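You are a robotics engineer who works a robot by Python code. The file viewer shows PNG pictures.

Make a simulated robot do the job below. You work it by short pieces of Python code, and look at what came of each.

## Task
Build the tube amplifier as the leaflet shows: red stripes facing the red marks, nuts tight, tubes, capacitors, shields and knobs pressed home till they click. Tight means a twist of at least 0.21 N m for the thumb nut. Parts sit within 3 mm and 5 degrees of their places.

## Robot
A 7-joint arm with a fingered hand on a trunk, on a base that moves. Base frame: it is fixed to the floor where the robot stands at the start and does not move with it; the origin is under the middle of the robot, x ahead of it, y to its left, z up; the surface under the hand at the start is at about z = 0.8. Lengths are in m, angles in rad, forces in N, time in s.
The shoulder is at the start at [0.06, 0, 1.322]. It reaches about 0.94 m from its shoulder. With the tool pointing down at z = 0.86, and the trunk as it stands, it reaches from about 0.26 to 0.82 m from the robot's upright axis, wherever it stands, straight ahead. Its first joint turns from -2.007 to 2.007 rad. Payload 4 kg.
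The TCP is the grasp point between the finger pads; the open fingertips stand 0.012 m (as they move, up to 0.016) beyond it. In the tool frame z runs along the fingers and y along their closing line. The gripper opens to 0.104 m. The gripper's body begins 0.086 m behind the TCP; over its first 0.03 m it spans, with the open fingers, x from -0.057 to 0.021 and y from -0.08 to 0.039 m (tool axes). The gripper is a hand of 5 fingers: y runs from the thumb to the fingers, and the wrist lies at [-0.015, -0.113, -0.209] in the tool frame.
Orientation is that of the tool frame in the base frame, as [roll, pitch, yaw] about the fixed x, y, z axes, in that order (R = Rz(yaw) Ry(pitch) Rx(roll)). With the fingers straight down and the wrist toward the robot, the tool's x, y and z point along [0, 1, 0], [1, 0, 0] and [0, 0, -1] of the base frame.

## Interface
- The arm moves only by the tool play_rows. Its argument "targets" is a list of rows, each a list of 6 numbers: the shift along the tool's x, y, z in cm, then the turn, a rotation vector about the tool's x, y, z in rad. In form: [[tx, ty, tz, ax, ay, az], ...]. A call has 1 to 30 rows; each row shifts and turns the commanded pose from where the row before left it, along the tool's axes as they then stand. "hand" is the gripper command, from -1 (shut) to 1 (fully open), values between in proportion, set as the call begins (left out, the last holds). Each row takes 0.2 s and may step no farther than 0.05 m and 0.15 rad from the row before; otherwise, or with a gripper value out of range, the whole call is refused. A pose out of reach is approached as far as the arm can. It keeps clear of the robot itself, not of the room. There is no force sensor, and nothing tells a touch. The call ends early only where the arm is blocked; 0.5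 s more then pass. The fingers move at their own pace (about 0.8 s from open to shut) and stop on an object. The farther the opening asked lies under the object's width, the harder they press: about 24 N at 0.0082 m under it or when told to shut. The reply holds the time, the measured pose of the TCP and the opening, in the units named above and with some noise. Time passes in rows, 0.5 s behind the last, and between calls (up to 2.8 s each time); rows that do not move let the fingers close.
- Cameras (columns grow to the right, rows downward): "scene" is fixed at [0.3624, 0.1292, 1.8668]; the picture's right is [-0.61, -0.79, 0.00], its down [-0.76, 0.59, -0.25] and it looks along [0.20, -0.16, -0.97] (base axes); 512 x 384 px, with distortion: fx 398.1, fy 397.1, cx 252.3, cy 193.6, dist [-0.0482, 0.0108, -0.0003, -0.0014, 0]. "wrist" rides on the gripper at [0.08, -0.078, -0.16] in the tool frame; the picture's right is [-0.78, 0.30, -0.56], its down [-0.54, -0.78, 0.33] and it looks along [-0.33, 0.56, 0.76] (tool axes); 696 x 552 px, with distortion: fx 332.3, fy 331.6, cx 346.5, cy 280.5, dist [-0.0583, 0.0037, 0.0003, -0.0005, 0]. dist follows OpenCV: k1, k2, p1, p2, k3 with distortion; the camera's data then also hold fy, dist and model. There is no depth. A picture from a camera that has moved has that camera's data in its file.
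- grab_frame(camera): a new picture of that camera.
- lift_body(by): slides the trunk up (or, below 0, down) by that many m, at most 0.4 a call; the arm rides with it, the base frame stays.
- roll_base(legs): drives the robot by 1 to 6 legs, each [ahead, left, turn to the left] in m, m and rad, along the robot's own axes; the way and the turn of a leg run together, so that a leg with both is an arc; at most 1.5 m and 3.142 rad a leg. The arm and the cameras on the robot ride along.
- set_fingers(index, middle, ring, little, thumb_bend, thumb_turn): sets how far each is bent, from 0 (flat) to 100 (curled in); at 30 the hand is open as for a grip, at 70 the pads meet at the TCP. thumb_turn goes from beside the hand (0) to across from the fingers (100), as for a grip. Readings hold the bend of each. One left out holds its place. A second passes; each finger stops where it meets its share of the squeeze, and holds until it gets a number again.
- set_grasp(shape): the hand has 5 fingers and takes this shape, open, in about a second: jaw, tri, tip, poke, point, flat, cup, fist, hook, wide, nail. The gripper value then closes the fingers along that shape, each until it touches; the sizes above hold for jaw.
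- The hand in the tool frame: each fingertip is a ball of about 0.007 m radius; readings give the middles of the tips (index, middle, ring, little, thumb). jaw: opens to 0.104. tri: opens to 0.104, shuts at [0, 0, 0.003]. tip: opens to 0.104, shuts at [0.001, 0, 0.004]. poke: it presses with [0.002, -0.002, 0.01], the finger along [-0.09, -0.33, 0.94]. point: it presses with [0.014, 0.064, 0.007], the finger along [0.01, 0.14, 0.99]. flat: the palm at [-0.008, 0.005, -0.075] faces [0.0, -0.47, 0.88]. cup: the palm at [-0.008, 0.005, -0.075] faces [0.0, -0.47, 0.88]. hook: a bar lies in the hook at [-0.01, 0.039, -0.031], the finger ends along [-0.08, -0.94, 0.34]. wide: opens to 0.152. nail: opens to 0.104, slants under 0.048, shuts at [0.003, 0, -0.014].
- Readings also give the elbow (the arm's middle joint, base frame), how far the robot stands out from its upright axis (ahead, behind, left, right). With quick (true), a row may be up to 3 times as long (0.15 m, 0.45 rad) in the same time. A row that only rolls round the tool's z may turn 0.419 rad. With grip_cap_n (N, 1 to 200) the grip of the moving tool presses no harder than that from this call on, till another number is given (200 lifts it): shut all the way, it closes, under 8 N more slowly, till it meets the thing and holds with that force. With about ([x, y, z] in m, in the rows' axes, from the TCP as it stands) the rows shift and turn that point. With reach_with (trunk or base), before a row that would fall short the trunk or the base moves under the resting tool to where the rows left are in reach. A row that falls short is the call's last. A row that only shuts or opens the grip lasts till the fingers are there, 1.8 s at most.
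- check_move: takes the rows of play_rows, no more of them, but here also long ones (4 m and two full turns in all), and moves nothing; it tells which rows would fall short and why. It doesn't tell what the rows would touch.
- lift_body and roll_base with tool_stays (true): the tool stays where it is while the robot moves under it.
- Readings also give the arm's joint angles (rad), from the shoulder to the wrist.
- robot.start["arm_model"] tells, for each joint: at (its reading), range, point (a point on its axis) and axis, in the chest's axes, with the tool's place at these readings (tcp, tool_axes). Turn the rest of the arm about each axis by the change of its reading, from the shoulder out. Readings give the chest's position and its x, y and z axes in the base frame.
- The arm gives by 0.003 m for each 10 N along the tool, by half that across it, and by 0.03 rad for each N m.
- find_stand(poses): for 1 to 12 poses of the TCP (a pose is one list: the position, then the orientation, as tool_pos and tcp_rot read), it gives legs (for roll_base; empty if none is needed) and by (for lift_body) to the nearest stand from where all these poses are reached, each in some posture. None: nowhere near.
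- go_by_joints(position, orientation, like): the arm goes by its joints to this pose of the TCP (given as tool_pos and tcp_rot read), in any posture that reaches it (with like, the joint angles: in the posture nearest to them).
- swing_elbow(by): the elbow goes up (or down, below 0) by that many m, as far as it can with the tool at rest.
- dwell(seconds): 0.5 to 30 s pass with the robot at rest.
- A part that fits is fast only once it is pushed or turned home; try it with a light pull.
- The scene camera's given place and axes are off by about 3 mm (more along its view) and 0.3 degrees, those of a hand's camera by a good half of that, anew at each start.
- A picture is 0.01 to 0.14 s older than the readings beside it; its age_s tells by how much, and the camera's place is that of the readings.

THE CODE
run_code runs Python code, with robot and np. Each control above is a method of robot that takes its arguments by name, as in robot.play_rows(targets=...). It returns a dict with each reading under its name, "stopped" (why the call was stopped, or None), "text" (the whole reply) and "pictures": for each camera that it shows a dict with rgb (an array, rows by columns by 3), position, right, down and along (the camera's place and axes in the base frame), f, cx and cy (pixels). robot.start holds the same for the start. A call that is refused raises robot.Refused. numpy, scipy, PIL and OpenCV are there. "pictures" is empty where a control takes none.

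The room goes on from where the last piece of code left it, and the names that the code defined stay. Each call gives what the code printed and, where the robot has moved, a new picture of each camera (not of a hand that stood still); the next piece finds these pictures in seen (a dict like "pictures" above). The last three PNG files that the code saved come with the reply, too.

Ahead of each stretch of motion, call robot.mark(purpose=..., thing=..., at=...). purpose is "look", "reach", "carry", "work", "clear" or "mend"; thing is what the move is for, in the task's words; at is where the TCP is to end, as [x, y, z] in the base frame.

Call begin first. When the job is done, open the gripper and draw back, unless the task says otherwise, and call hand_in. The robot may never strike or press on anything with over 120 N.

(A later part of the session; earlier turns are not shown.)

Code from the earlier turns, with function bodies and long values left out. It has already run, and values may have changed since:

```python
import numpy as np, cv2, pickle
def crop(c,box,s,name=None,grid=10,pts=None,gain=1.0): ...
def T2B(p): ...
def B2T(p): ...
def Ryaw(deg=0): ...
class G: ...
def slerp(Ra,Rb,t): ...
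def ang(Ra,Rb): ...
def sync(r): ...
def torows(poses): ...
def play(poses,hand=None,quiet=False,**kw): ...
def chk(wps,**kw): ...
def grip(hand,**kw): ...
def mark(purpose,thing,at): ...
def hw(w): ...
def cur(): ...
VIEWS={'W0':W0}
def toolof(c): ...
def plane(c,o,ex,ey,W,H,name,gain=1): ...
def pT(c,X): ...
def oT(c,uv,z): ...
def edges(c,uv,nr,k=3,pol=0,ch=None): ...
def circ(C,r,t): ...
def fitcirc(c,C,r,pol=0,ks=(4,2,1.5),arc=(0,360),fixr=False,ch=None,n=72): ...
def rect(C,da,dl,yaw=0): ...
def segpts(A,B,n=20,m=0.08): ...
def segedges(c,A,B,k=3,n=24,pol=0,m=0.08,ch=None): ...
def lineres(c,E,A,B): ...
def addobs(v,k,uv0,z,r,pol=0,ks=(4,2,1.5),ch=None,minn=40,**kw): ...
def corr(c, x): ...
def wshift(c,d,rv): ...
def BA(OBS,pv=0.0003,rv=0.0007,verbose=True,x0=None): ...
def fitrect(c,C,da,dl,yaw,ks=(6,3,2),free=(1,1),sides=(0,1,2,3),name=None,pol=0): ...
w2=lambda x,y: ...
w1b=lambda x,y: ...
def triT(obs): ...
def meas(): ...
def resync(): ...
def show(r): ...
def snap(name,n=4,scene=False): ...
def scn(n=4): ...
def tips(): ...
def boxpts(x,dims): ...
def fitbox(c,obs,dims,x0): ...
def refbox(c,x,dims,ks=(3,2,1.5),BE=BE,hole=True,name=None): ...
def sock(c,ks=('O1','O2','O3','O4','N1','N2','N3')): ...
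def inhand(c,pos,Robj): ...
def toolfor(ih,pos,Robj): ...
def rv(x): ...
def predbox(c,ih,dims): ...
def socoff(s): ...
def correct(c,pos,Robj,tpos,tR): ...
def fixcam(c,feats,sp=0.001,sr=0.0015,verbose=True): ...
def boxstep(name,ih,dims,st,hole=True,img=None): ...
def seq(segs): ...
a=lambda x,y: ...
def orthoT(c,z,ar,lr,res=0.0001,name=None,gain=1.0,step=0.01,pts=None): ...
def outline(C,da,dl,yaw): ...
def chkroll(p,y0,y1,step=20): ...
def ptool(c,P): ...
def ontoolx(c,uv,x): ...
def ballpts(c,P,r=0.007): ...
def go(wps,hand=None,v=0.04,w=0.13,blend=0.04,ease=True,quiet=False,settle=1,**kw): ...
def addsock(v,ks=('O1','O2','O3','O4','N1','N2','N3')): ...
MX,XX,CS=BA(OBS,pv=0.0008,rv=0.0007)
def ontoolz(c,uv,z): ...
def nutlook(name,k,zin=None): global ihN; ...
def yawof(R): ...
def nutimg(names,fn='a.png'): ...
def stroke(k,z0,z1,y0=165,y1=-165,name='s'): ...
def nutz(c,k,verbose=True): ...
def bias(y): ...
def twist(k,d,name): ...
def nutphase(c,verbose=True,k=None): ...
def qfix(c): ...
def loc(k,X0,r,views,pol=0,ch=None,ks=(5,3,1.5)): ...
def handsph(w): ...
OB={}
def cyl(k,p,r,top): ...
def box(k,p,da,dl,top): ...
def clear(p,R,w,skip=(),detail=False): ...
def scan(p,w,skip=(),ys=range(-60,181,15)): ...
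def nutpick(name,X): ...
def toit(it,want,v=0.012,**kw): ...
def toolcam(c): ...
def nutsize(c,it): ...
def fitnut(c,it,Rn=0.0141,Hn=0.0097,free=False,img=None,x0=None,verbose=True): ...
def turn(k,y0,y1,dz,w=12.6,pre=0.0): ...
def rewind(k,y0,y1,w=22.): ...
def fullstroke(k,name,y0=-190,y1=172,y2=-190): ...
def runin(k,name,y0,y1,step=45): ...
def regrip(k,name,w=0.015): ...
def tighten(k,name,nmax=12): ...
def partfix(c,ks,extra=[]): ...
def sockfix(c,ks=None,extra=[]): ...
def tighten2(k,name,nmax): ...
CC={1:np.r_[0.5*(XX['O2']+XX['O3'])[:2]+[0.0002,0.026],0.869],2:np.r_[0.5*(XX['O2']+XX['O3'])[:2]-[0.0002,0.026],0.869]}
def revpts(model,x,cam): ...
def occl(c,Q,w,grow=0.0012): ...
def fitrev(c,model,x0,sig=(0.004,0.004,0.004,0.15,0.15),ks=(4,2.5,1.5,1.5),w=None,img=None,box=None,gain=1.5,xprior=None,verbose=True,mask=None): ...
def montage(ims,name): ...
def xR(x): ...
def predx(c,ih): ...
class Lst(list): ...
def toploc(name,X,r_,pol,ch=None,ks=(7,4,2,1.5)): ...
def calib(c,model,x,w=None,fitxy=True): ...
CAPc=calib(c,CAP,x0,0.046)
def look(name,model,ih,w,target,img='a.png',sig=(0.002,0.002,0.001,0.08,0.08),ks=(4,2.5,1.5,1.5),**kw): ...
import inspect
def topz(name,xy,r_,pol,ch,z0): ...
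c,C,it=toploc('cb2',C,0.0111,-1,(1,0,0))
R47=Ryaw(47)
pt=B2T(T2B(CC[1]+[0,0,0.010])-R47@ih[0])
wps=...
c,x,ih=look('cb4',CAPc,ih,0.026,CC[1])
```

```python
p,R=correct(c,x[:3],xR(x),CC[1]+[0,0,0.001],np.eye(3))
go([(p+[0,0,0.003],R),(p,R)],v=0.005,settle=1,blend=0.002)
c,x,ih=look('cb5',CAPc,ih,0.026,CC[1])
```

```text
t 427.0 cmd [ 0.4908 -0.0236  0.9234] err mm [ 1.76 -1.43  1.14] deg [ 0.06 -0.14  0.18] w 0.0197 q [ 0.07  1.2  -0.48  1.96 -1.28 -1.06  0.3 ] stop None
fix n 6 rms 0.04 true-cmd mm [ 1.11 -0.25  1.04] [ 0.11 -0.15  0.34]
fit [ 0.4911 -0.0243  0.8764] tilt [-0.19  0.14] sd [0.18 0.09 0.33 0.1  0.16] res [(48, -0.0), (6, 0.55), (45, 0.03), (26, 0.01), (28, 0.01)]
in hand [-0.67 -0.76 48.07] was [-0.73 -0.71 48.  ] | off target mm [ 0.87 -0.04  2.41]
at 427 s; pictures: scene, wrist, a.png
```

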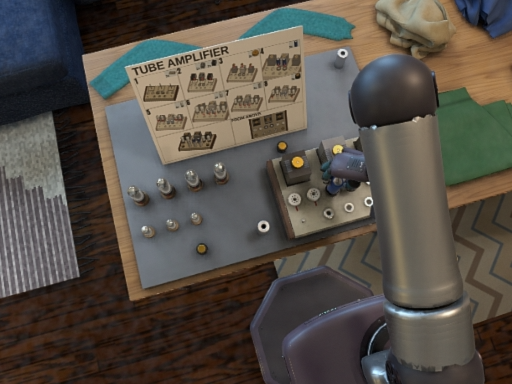

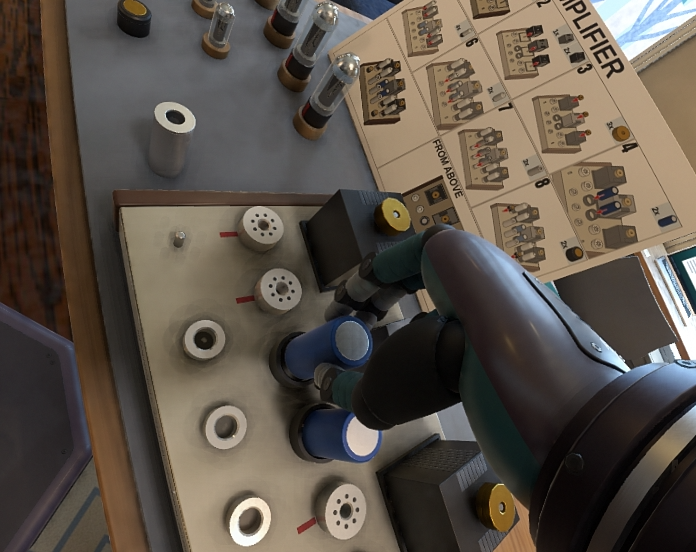

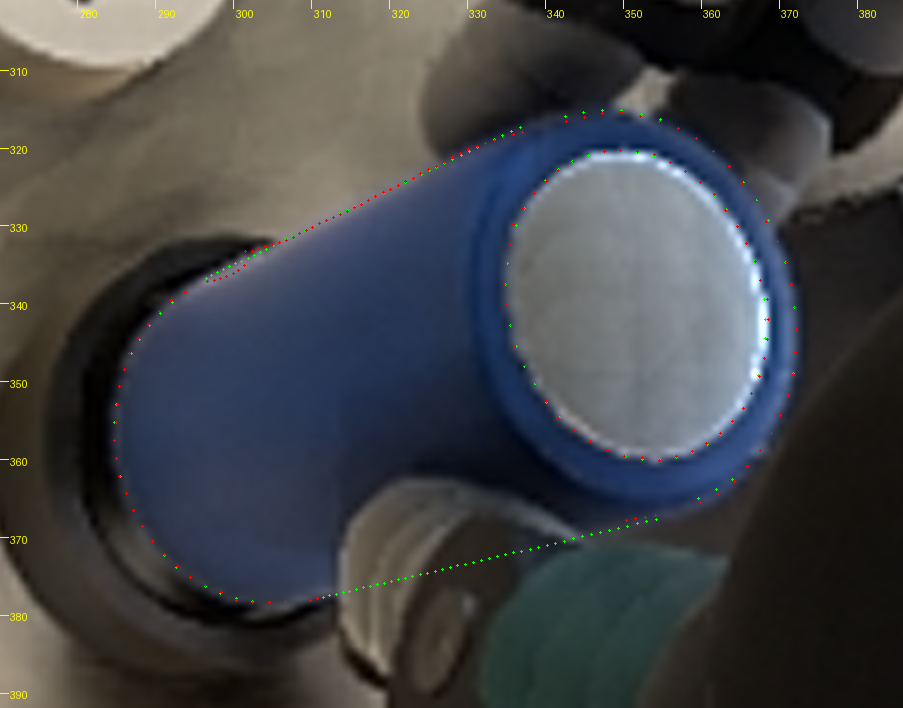

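```python
p=cur()+[-0.0008,0,0]
mark('work','capacitor',np.r_[p[:2],0.905])
go([(p+[0,0,-0.001],None),(p+[0,0,-0.014],None)],v=0.004,settle=0,blend=0.0005)
c,P=topz('cb6',CC[1],0.01107,-1,(1,0,0),0.9225)
```

```text
t 428.8 cmd [ 0.49   -0.0236  0.9094] err mm [ 1.51 -1.92  0.97] deg [ 0.09 -0.26  0.17] w 0.0196 q [ 0.07  1.25 -0.48  1.93 -1.25 -1.07  0.28] stop None
fix n 6 rms 0.03 true-cmd mm [ 0.69 -0.33  1.22] [ 0.12 -0.23  0.36]
top [ 0.4902 -0.0244  0.9224] r 0.01111 n 72 tool z 0.9107 cmd z 0.9094 give mm 1.22 top-tool 11.71
at 429 s; pictures: scene, wrist
```

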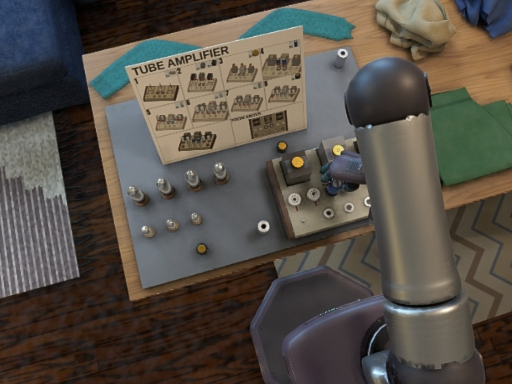

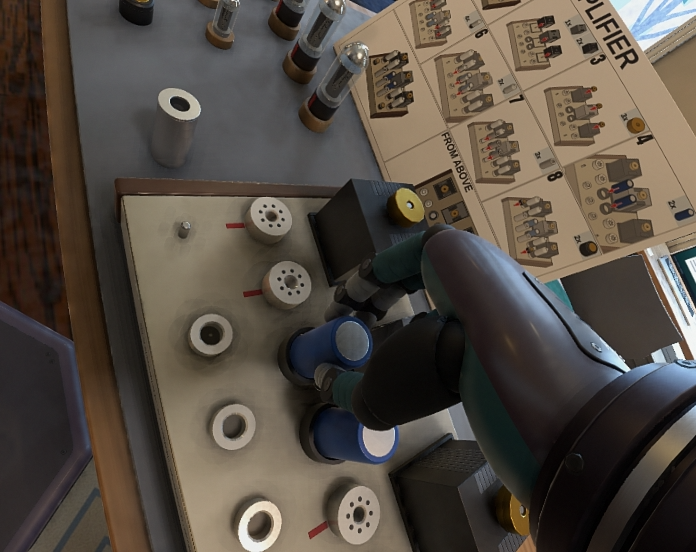

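```python
go([(cur()+[0,0,-0.0095],None)],v=0.004,settle=0,ease=False,quiet=True)
c,P=topz('cb7',CC[1],0.01107,-1,(1,0,0),0.9195)
tz=B2T(c['tool'][0])[2]
go([(np.r_[cur()[:2],tz+0.0017],None)],v=0.005,settle=0,ease=False,quiet=True)
c,P=topz('cb8',CC[1],0.01107,-1,(1,0,0),P[2])
```

```text
fix n 5 rms 0.04 true-cmd mm [ 1.36 -0.17  6.09] [ 0.21 -0.24  0.35]
top [ 0.4902 -0.0242  0.9198] r 0.01107 n 72 tool z 0.906 cmd z 0.8999 give mm 6.09 top-tool 13.77
fix n 6 rms 0.03 true-cmd mm [ 1.07 -0.18 -0.26] [ 0.11 -0.2   0.35]
top [ 0.4902 -0.0242  0.9197] r 0.0111 n 72 tool z 0.9075 cmd z 0.9077 give mm -0.26 top-tool 12.21
at 431 s; pictures: scene, wrist
```

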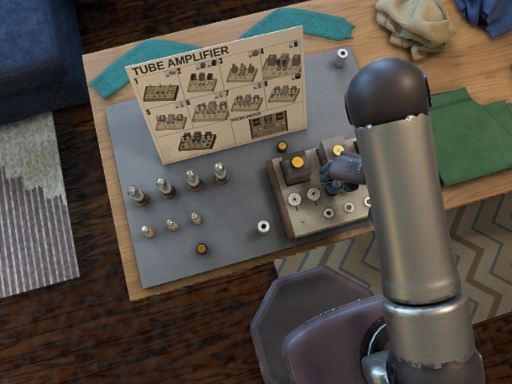

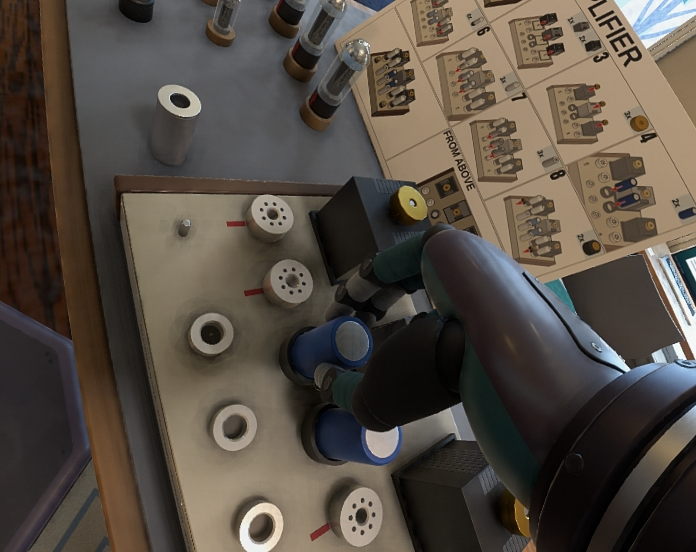

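```python
go([(cur()+[0,0,0.0008],None)],v=0.005,settle=0,ease=False,quiet=True)
c,P=topz('cb9',CC[1],0.01107,-1,(1,0,0),P[2])
cyl('C1',CC[1],0.015,0.9197)
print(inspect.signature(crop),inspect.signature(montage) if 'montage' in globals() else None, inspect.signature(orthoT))
from PIL import Image
v=VIEWS['cb4']
im=Image.fromarray(np.clip(v['rgb'],0,255).astype(np.uint8)).crop((180,0,380,160)).resize((1200,960),Image.LANCZOS);im.save('a.png')
print(list(VIEWS.keys()))
```

```text
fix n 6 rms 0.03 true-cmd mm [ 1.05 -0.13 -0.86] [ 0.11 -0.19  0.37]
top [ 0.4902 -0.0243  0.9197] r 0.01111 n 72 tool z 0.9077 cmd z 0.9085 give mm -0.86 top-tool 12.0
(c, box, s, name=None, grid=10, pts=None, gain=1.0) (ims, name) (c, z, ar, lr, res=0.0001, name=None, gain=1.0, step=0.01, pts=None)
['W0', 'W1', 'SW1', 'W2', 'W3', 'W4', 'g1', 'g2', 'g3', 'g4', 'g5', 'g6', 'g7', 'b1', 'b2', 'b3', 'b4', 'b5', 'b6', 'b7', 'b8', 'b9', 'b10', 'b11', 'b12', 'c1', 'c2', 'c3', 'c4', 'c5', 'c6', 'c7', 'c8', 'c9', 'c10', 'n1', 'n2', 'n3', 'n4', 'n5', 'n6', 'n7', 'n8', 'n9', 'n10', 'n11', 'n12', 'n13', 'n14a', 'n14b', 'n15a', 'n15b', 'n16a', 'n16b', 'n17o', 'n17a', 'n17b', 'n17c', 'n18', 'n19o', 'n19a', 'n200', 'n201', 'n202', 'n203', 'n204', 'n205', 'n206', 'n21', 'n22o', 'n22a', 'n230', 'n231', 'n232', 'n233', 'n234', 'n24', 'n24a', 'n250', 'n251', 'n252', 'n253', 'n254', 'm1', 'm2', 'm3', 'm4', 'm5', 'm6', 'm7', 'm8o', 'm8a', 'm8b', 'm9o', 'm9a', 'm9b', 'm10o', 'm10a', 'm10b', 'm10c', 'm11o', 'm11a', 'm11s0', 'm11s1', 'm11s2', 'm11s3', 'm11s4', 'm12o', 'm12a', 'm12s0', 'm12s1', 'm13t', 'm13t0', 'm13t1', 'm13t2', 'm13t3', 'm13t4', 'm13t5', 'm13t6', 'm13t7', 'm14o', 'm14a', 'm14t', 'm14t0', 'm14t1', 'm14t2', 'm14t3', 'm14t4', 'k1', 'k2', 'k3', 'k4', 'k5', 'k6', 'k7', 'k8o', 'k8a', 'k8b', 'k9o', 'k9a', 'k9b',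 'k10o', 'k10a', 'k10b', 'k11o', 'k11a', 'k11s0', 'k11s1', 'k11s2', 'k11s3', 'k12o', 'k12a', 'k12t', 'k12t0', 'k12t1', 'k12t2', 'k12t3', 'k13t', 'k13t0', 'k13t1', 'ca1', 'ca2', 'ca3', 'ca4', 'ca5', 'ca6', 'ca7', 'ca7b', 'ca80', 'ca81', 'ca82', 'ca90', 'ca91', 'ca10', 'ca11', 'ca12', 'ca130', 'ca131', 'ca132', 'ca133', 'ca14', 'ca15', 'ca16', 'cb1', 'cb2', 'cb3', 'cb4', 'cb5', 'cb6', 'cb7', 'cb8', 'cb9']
at 432 s; pictures: scene, wrist, a.png
```

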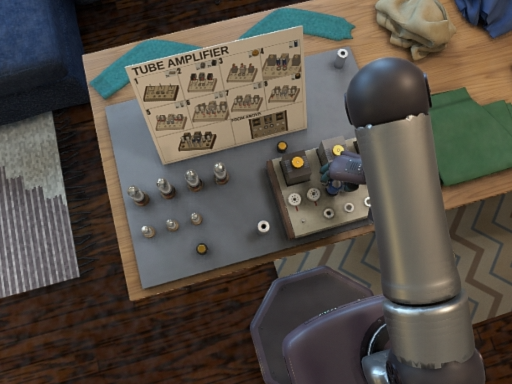

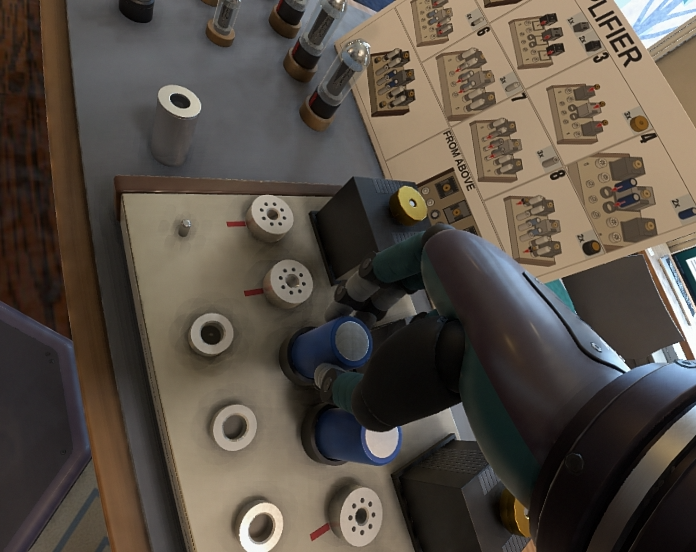

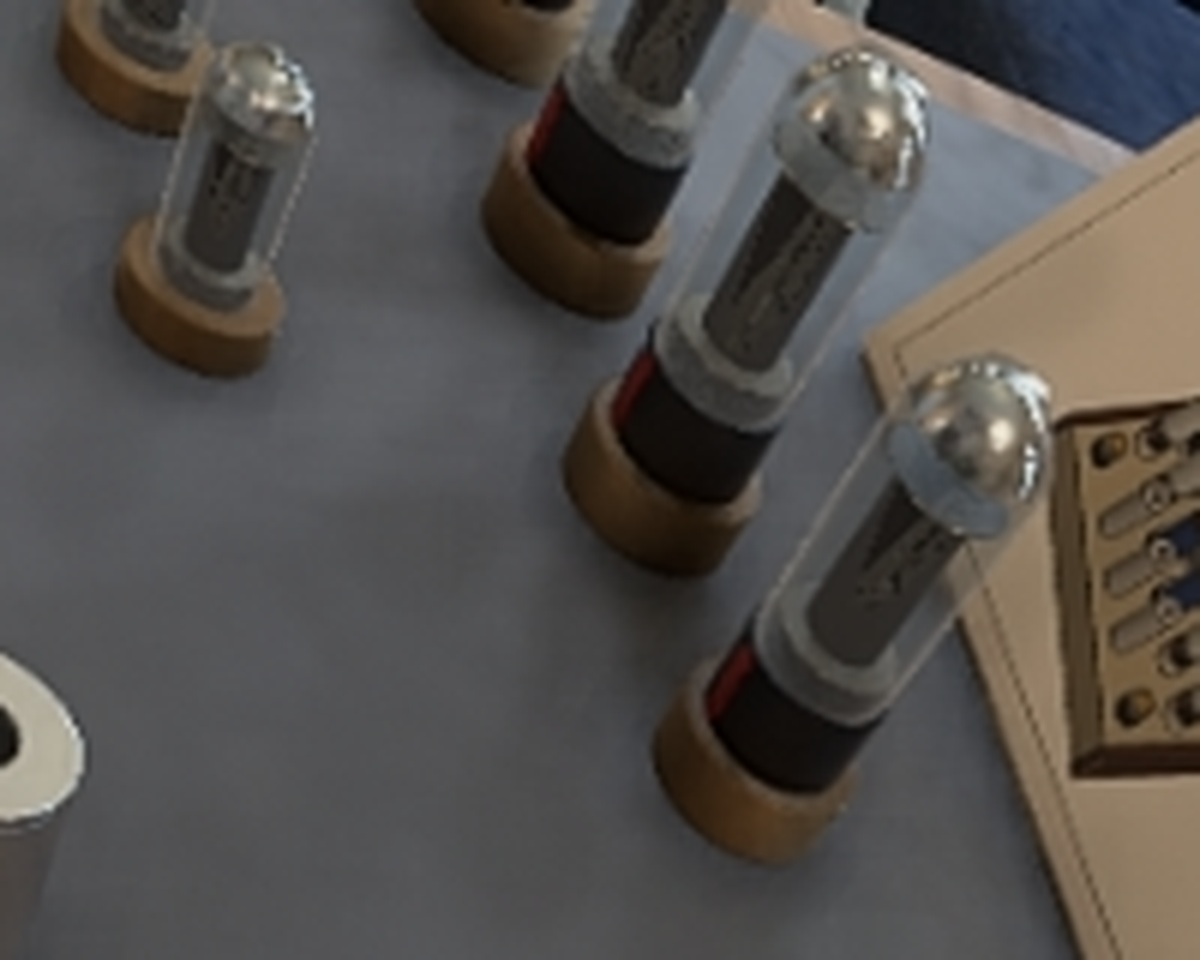

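```python
c=VIEWS['cb9']
c=sockfix(c)
orthoT(c,0.873,(0.45,0.515),(0.005,0.10),res=0.0001,name='a.png')
v=sockfix(VIEWS['ca11'])
orthoT(v,0.873,(0.45,0.515),(-0.205,-0.105),res=0.0001,name='b.png')
im=Image.fromarray(np.clip(VIEWS['cb4']['rgb'],0,255).astype(np.uint8)).crop((350,0,530,200)).resize((1080,1200),Image.LANCZOS).rotate(90,expand=True);im.save('c.png')
```

```text
fix n 6 rms 0.03 true-cmd mm [ 1.05 -0.13 -0.86] [ 0.11 -0.19  0.37]
fix n 6 rms 0.05 true-cmd mm [0.79 0.35 1.52] [ 0.18 -0.25  0.55]
at 432 s; pictures: a.png, b.png, c.png
```

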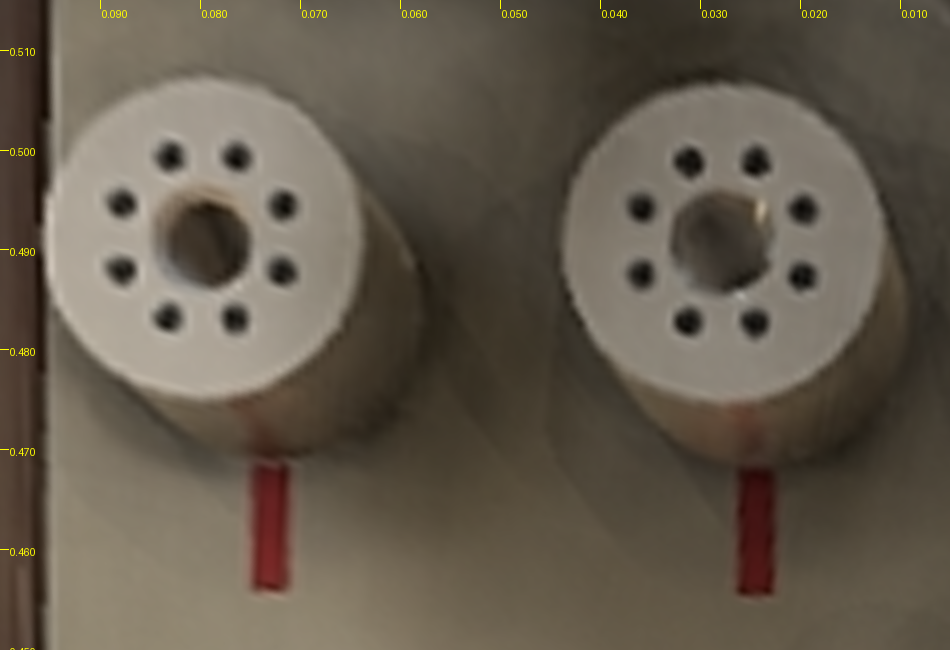

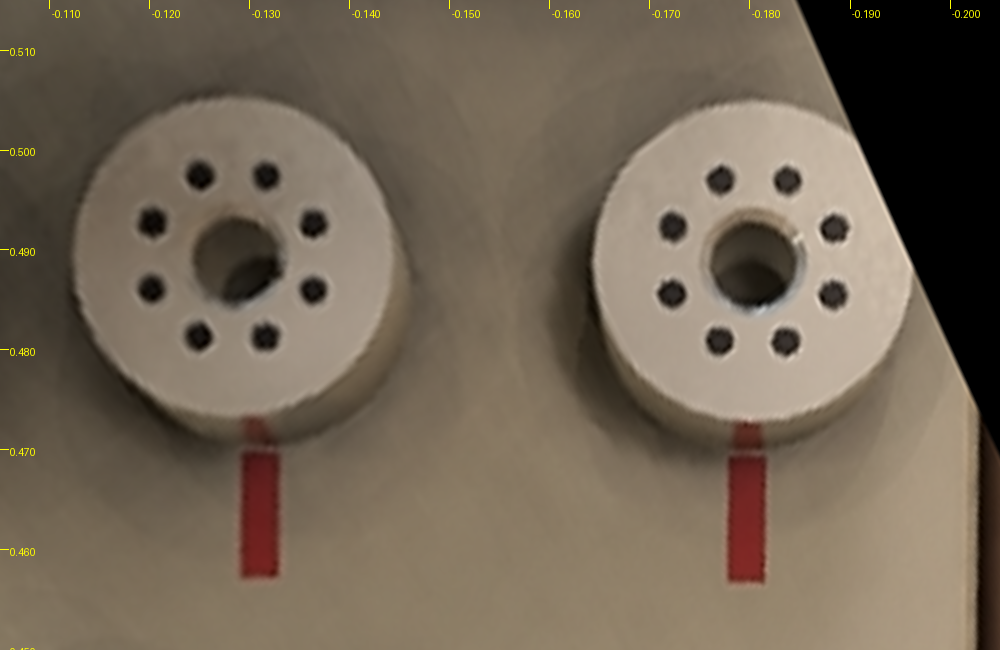

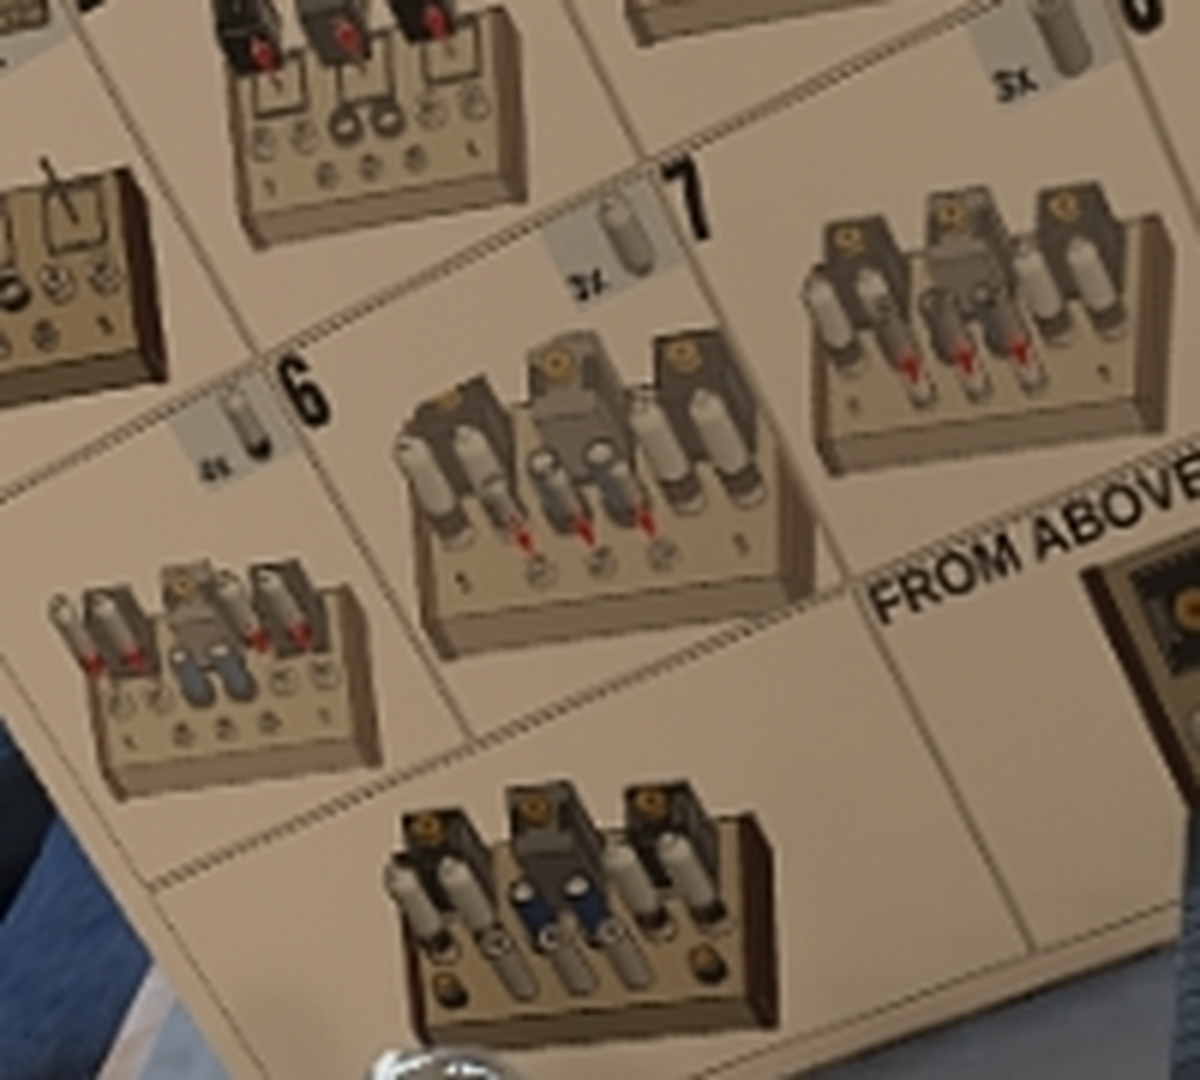

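```python
OBs=dict(OB)
for k in ['O1','O2','O3','O4']:
    print(k,[(y,round(clear(np.r_[XX[k][:2],0.938],Ryaw(y),0.046)[0]*1e3),clear(np.r_[XX[k][:2],0.938],Ryaw(y),0.046)[1]) for y in (-15,0,15,30,45)])
    cyl('B'+k,XX[k],0.0147,0.963)
for k in ['N1','N2','N3']:
    print(k,[(y,round(clear(np.r_[XX[k][:2],0.90],Ryaw(y),0.036)[0]*1e3),clear(np.r_[XX[k][:2],0.90],Ryaw(y),0.036)[1]) for y in (0,30,45,60,75,90,105,120,135,150,170)])
OB.clear();OB.update(OBs)
print(OB['P4'],OB['s1'])
for k,p in dict(P4=(0.617,0.244),P1=(0.62,0.469)).items():
    print(k,[(y,round(clear(np.r_[p,0.888],Ryaw(y),0.046,[k])[0]*1e3),clear(np.r_[p,0.888],Ryaw(y),0.046,[k])[1]) for y in (-15,0,15,30,45)])
```

```text
O1 [(-15, 12, 'T1'), (0, 13, 'T1'), (15, 12, 'T1'), (30, 13, 'T1'), (45, 17, 'T1')]
O2 [(-15, 12, 'T1'), (0, 13, 'T1'), (15, 12, 'T1'), (30, 13, 'T1'), (45, 4, 'BO1')]
O3 [(-15, 12, 'T3'), (0, 13, 'T3'), (15, 12, 'T3'), (30, 13, 'T3'), (45, 13, 'C2')]
O4 [(-15, 12, 'T3'), (0, 13, 'T3'), (15, 12, 'T3'), (30, 13, 'T3'), (45, 4, 'BO3')]
N1 [(0, 0, 'BO2'), (30, -1, 'BO2'), (45, 0, 'BO2'), (60, 2, 'BO2'), (75, -5, 'BO2'), (90, -9, 'BO2'), (105, -4, 'BO2'), (120, 0, 'BO2'), (135, 4, 'BO2'), (150, 2, 'C1'), (170, 1, 'BO2')]
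N2 [(0, 5, 'C1'), (30, 5, 'C1'), (45, 5, 'C1'), (60, 9, 'C1'), (75, 15, 'C1'), (90, 17, 'C1'), (105, 21, 'C1'), (120, 14, 'C2'), (135, 6, 'C2'), (150, 1, 'C2'), (170, 3, 'C2')]
N3 [(0, 0, 'BO3'), (30, -4, 'BO3'), (45, -9, 'BO3'), (60, -5, 'BO3'), (75, 0, 'BO3'), (90, 4, 'BO3'), (105, 10, 'BO3'), (120, 7, 'BO3'), (135, -5, 'BO3'), (150, -13, 'BO3'), (170, -12, 'BO3')]
('c', array([0.6178, 0.2438]), 0.016, 0.91) ('c', array([0.5268, 0.4695]), 0.011, 0.868)
P4 [(-15, 50, 'P3'), (0, 49, 'P3'), (15, 41, 'P3'), (30, 31, 'P3'), (45, 21, 'P3')]
P1 [(-15, 22, 'P2'), (0, 23, 'P2'), (15, 24, 'P2'), (30, 28, 'P2'), (45, 27, 'P2')]
at 432 s; pictures: none, as the robot has not moved
```

```python
p0=cur();R20=Ryaw(20)
mark('clear','capacitor',np.r_[p0[:2],0.97])
grip(hw(0.048))
mark('reach','big tube',[0.6178,0.2438,0.888])
wps=[(np.r_[p0[:2],0.985],G.R.copy()),(np.r_[0.57,0.15,0.985],Ryaw(30)),(np.r_[0.6178,0.2438,0.965],R20),(np.r_[0.6178,0.2438,0.935],R20)]
go(wps,settle=2,blend=0.03)
c=snap('p1',4)
uv=pT(c,[0.6178,0.2438,0.86])[0]
crop(c,(int(uv[0])-70,int(uv[1])-55,int(uv[0])+80,int(uv[1])+55),7,'a.png',gain=1.5);
```

```text
t 433.3 cmd [ 0.49   -0.0236  0.9085] err mm [1.64 0.38 0.71] deg [ 0.12 -0.23  0.21] w 0.0495 q [ 0.07  1.25 -0.47  1.93 -1.25 -1.07  0.28] stop None
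t 436.3 cmd [0.6178 0.2438 0.935 ] err mm [0.02 0.15 1.7 ] deg [ 0.01 -0.17  0.27] w 0.0495 q [-0.62  1.13 -0.33  1.78 -0.43 -0.44  0.68] stop None
at 436 s; pictures: scene, wrist, a.png
```

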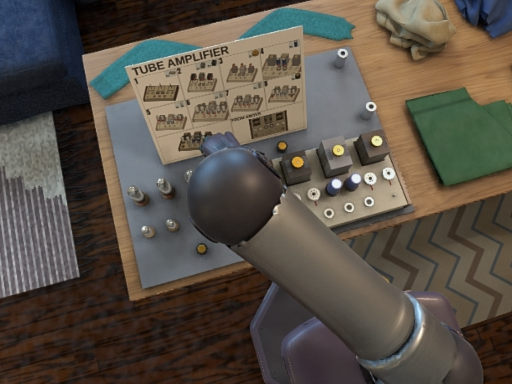

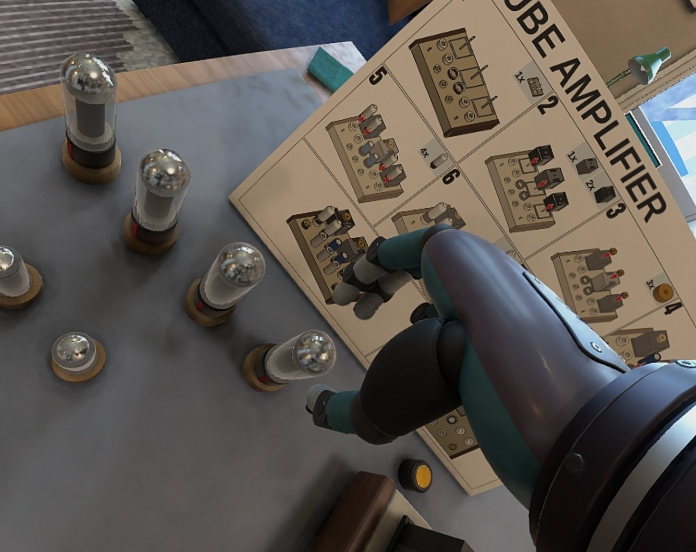

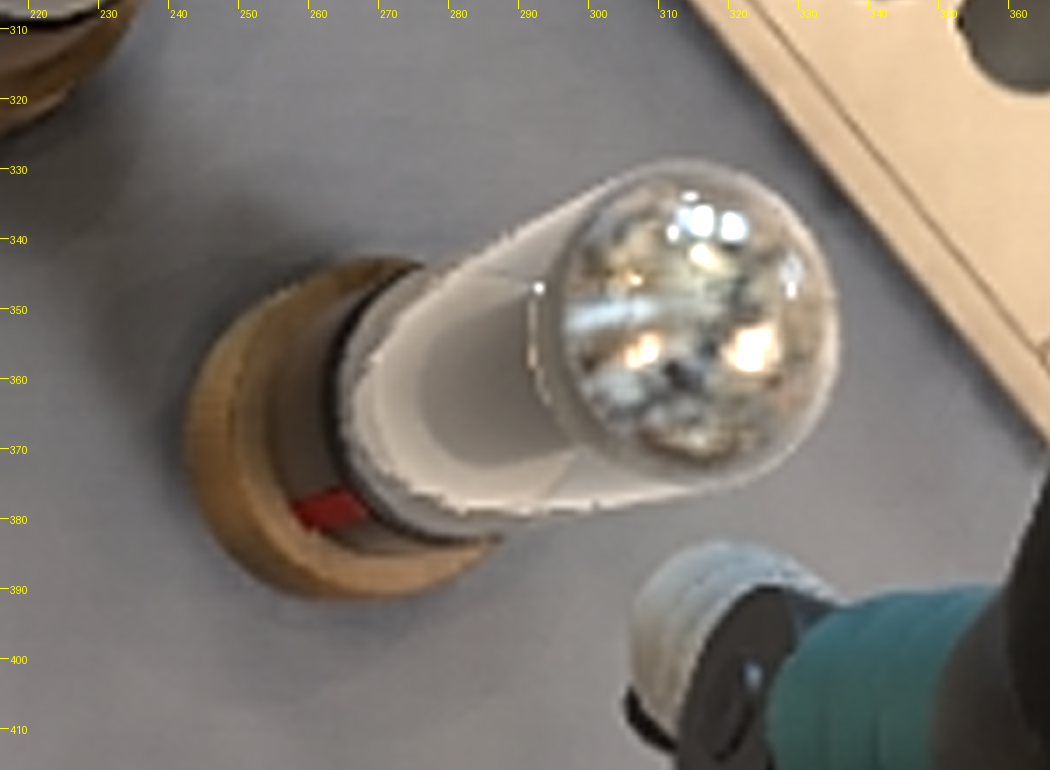

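```python
import cv2
def ring(C,r,n=48):
    t=np.linspace(0,2*np.pi,n,endpoint=False);return np.array(C)+r*np.stack([np.cos(t),np.sin(t),0*t],1)
def sphsil(c,C,r,n=48):
    cam=B2T(c['position']);d=np.array(C)-cam;D=np.linalg.norm(d);d/=D
    u=np.cross(d,[0,0,1.]);u/=np.linalg.norm(u);v=np.cross(d,u);t=np.linspace(0,2*np.pi,n,endpoint=False)
    return np.array(C)-d*r*r/D+r*np.sqrt(1-r*r/D/D)*(np.outer(np.cos(t),u)+np.outer(np.sin(t),v))
def over(c,Ps,s=8,pad=8,gain=1.5,name=None):
    uvs=[pT(c,P) for P in Ps];al=np.vstack(uvs);x0,y0=np.floor(al.min(0)-pad).astype(int);x1,y1=np.ceil(al.max(0)+pad).astype(int)
    x0=max(x0,0);y0=max(y0,0)
    im=np.clip(c['rgb'][y0:y1,x0:x1].astype(np.float32)*gain,0,255).astype(np.uint8);im=cv2.resize(im,None,fx=s,fy=s,interpolation=cv2.INTER_CUBIC)
    cols=[(0,255,0),(255,0,255),(0,255,255),(255,255,0),(255,80,80),(80,80,255),(255,255,255)]
    for i,uv in enumerate(uvs):
        for u,v in uv: cv2.circle(im,(int(round((u-x0+0.5)*s-0.5)),int(round((v-y0+0.5)*s-0.5))),1,cols[i%7],-1)
    if name: Image.fromarray(im).save(name)
    return im
v4=sockfix(VIEWS['cb4']);vp=VIEWS['p1']
def tubeP(c,xy,zb=0.823,hb=0.02,zd=0.894,rb=0.0160,rg=0.0145,rh=0.0195):
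    return [ring(np.r_[xy,0.809],rh),ring(np.r_[xy,zb],rh),ring(np.r_[xy,zb],rb),ring(np.r_[xy,zb+hb],rb),sphsil(c,np.r_[xy,zd],rg)]
over(vp,tubeP(vp,[0.6178,0.2438]),9,name='a.png');over(v4,tubeP(v4,[0.6178,0.2438]),10,name='b.png');
import dis
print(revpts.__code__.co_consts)
```

```text
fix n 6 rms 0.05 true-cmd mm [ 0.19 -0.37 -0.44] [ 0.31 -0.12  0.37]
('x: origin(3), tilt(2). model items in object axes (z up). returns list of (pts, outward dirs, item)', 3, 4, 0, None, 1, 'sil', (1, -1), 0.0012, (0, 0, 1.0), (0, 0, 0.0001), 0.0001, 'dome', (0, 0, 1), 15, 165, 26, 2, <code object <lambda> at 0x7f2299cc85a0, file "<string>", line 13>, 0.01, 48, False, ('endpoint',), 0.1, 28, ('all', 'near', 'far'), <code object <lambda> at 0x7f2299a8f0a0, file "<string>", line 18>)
at 436 s; pictures: a.png, b.png
```

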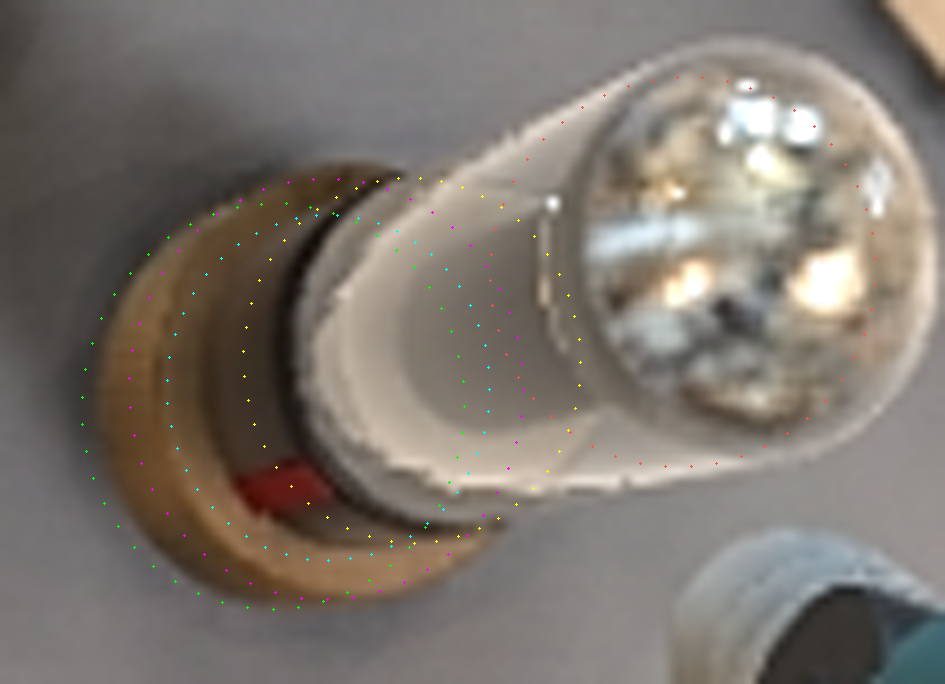

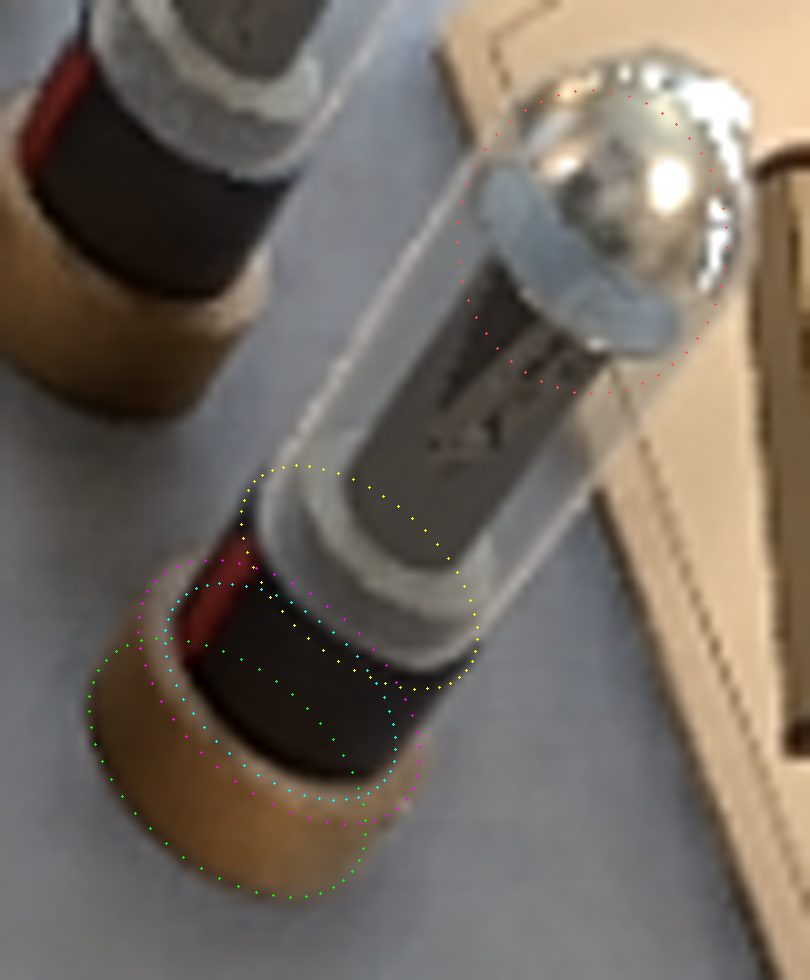

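```python
from scipy.optimize import least_squares
def mfit(views,build,p0,sig,ks=(3,2,1.5,1.5),w=None,verbose=True):
    """build(p,view index)->(model,x). joint edge fit over views"""
    p=np.array(p0,float);p0=p.copy();sig=np.array(sig,float)
    for k in ks:
        obs=[]
        for vi,c in enumerate(views):
            cam=B2T(c['position']);m,x=build(p,vi);o=[]
            for P,Pt,Pn,it in revpts(m,x,cam):
                uv=pT(c,P);tg=pT(c,Pt)-uv;nr=np.stack([tg[:,1],-tg[:,0]],1);nr/=np.linalg.norm(nr,axis=1,keepdims=True);dn=((pT(c,Pn)-uv)*nr).sum(1);nr*=np.sign(dn)[:,None]
                opt=it[-1] if isinstance(it[-1],dict) else {};E,g=edges(c,uv,nr,k,opt.get('pol',0),opt.get('ch'));mk=g>opt.get('g',1.5)
                if w is not None and w[vi] is not None: mk&=~occl(c,P,w[vi])
                o.append((E,nr,mk,len(P),opt.get('wt',1.)))
            obs.append(o)
        def res(p,parts=False):
            out=[]
            for vi,c in enumerate(views):
                m,x=build(p,vi)
                for (P,Pt,Pn,it),(E,nr,mk,n,wt) in zip(revpts(m,x,B2T(c['position'])),obs[vi]):
                    if len(P)!=n: P=P[np.round(np.linspace(0,len(P)-1,n)).astype(int)]
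                    out.append(wt*((pT(c,P)-E)*nr).sum(1)[mk])
            if parts: return out
            return np.r_[np.concatenate(out)/0.25,(p-p0)/sig]
        s=least_squares(res,p,loss='soft_l1',x_scale=sig,diff_step=None);p=s.x
    if verbose: print('res',[(len(r),round(float(np.median(r)),2) if len(r) else None,round(float(np.median(np.abs(r))),2) if len(r) else None) for r in res(p,True)])
    mfit.obs=obs;mfit.sd=np.sqrt(np.diag(np.linalg.inv(s.jac.T@s.jac)))
    return p
def showfit(c,m,x,obs=None,s=9,name='a.png',gain=1.5,extra=[]):
    Ps=[P for P,_,_,_ in revpts(m,x,B2T(c['position']))]
    return over(c,Ps+extra,s,name=name,gain=gain)
WOOD=(1,0,-1)
def bT(p,vi):
    a,l,rh,zh,rb,zb,zt,rg,zd,da,dl=p
    x=np.array([a+(da if vi else 0),l+(dl if vi else 0),0,0,0])
    m=[('near',0.809,rh,{'pol':-1,'ch':WOOD,'g':1}),('near',zb,rb,{'pol':1,'ch':WOOD,'g':1}),('near',zt,rb if vi==0 else rg,{'pol':1 if vi==0 else -1,'g':1}),('sil',zt+0.008,zd-0.008,rg,{'pol':-1,'g':1}),('dome',zd,rg,{'pol':-1 if vi==0 else 0,'g':1})]
    if vi==1: m.append(('sil',zb+0.009,zt-0.002,rb,{'pol':1,'g':1}))
    return m,x
p=mfit([vp,v4],bT,[0.6188,0.2432,0.0195,0.824,0.0153,0.826,0.846,0.0142,0.9005,0,0],[.003,.003,.002,.002,.002,.003,.003,.002,.004,.0007,.0007])
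print(np.round(p,4),np.round(mfit.sd*1e3,2))
showfit(vp,*bT(p,0));showfit(v4,*bT(p,1),s=10,name='b.png');
```

```text
res [(26, -0.08, 0.12), (24, 0.42, 0.48), (25, -0.36, 0.36), (27, 0.44, 0.44), (25, 0.41, 0.41), (26, -0.5, 0.5), (26, 0.06, 0.08), (22, -0.2, 0.54), (26, 0.24, 0.24), (19, -0.44, 0.44), (31, -0.3, 0.3), (25, 0.53, 0.71), (7, 0.52, 0.52), (7, 0.48, 0.48)]
[ 0.6197  0.2428  0.0198  0.824   0.0162  0.8248  0.8449  0.0153  0.8984 -0.0019  0.0012] [0.11 0.06 0.11 2.   0.08 0.23 0.18 0.04 0.21 0.09 0.2 ]
at 436 s; pictures: a.png, b.png
```

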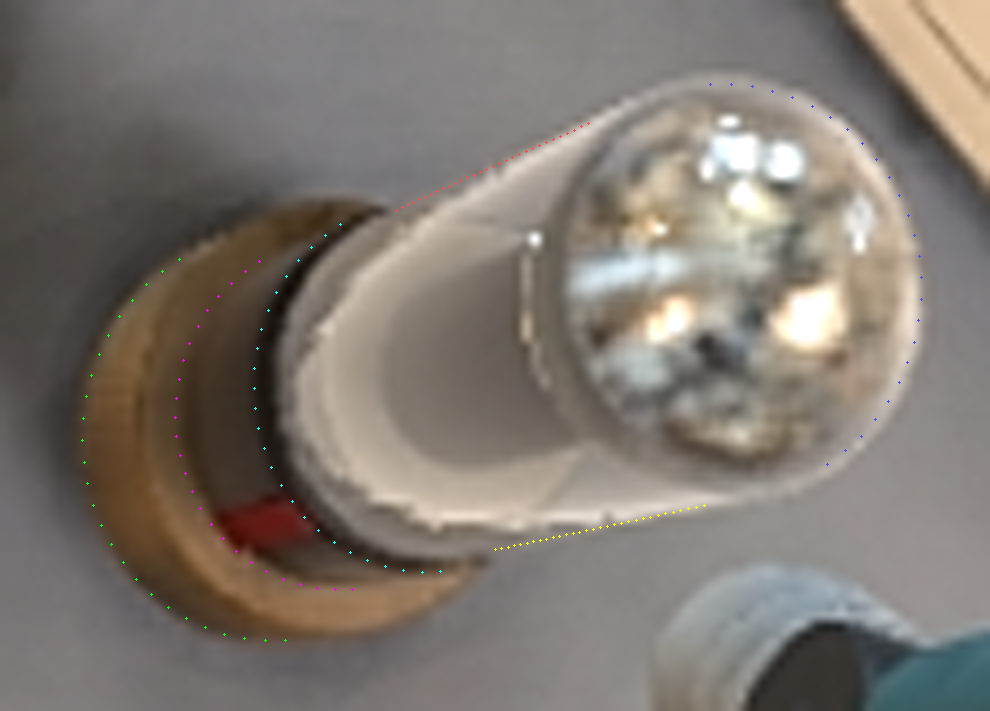

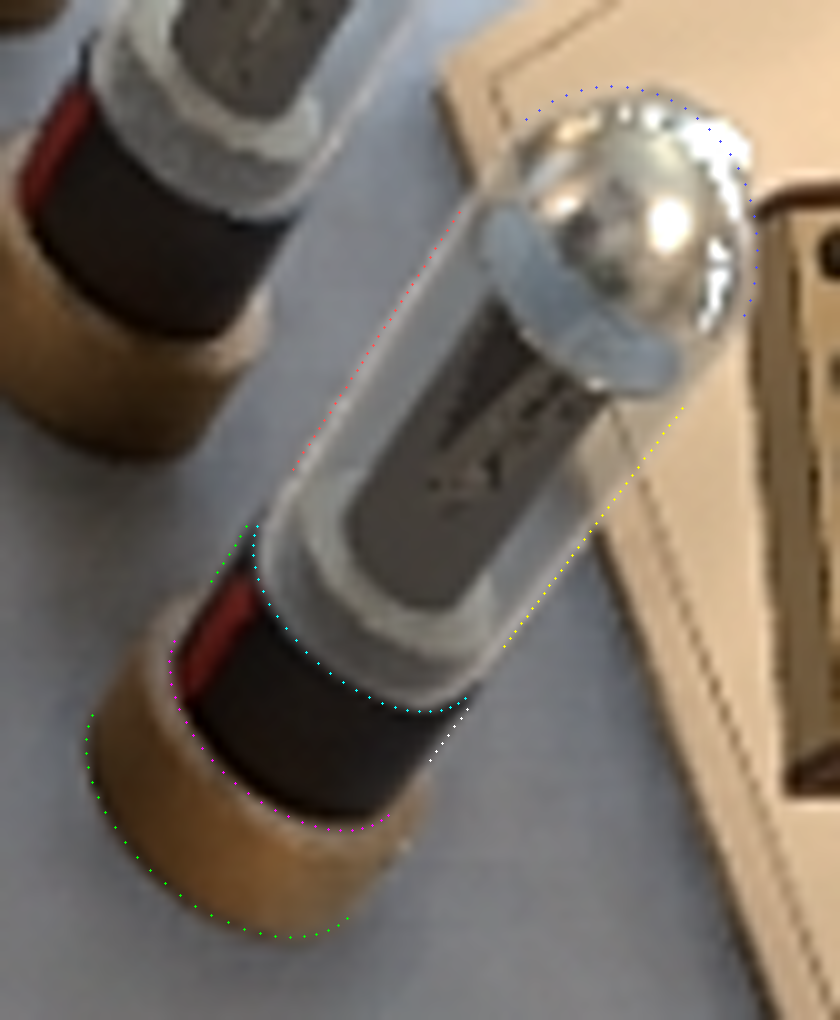

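```python
def tin(c,P): return c['tool'][1].T@(T2B(np.array(P))-c['tool'][0])
it=tin(vp,[p[0],p[1],p[8]]);print(it*1e3)
toit(it,[0.0005,0.001,-0.009],settle=2)
c=snap('p2',4)
def bT1(q,vi):
    a,l,rh,rb,zb,zt,rg,zd=q
    x=np.array([a,l,0,0,0])
    m=[('near',0.809,rh,{'pol':-1,'ch':WOOD,'g':1}),('near',zb,rb,{'pol':1,'ch':WOOD,'g':1}),('near',zt,rb,{'pol':1,'g':1}),('sil',zt+0.008,zd-0.008,rg,{'pol':-1,'g':1}),('dome',zd,rg,{'pol':-1,'g':1})]
    return m,x
q=mfit([c],bT1,[p[0],p[1],0.0198,0.016,0.825,0.845,0.0153,0.8984],[.002,.002,.0005,.0005,.001,.001,.0005,.001],w=[0.049])
print(np.round(q,4),tin(c,[q[0],q[1],q[7]])*1e3)
showfit(c,*bT1(q,0),s=8);
```

```text
[-1.6833  1.2727 38.3207]
t 437.9 cmd [0.6188 0.2418 0.8877] err mm [-0.28  0.25  1.69] deg [-0.07 -0.23  0.34] w 0.0495 q [-0.63  1.26 -0.34  1.7  -0.36 -0.49  0.66] stop None
res [(26, 0.01, 0.04), (24, 0.09, 0.21), (26, -0.03, 0.18), (22, 0.09, 0.2), (25, -0.01, 0.3), (25, -0.19, 0.44)]
[0.6189 0.2427 0.0197 0.0159 0.8261 0.8439 0.0152 0.8981] [ 0.4337  0.578  -8.7293]
at 438 s; pictures: scene, wrist, a.png
```

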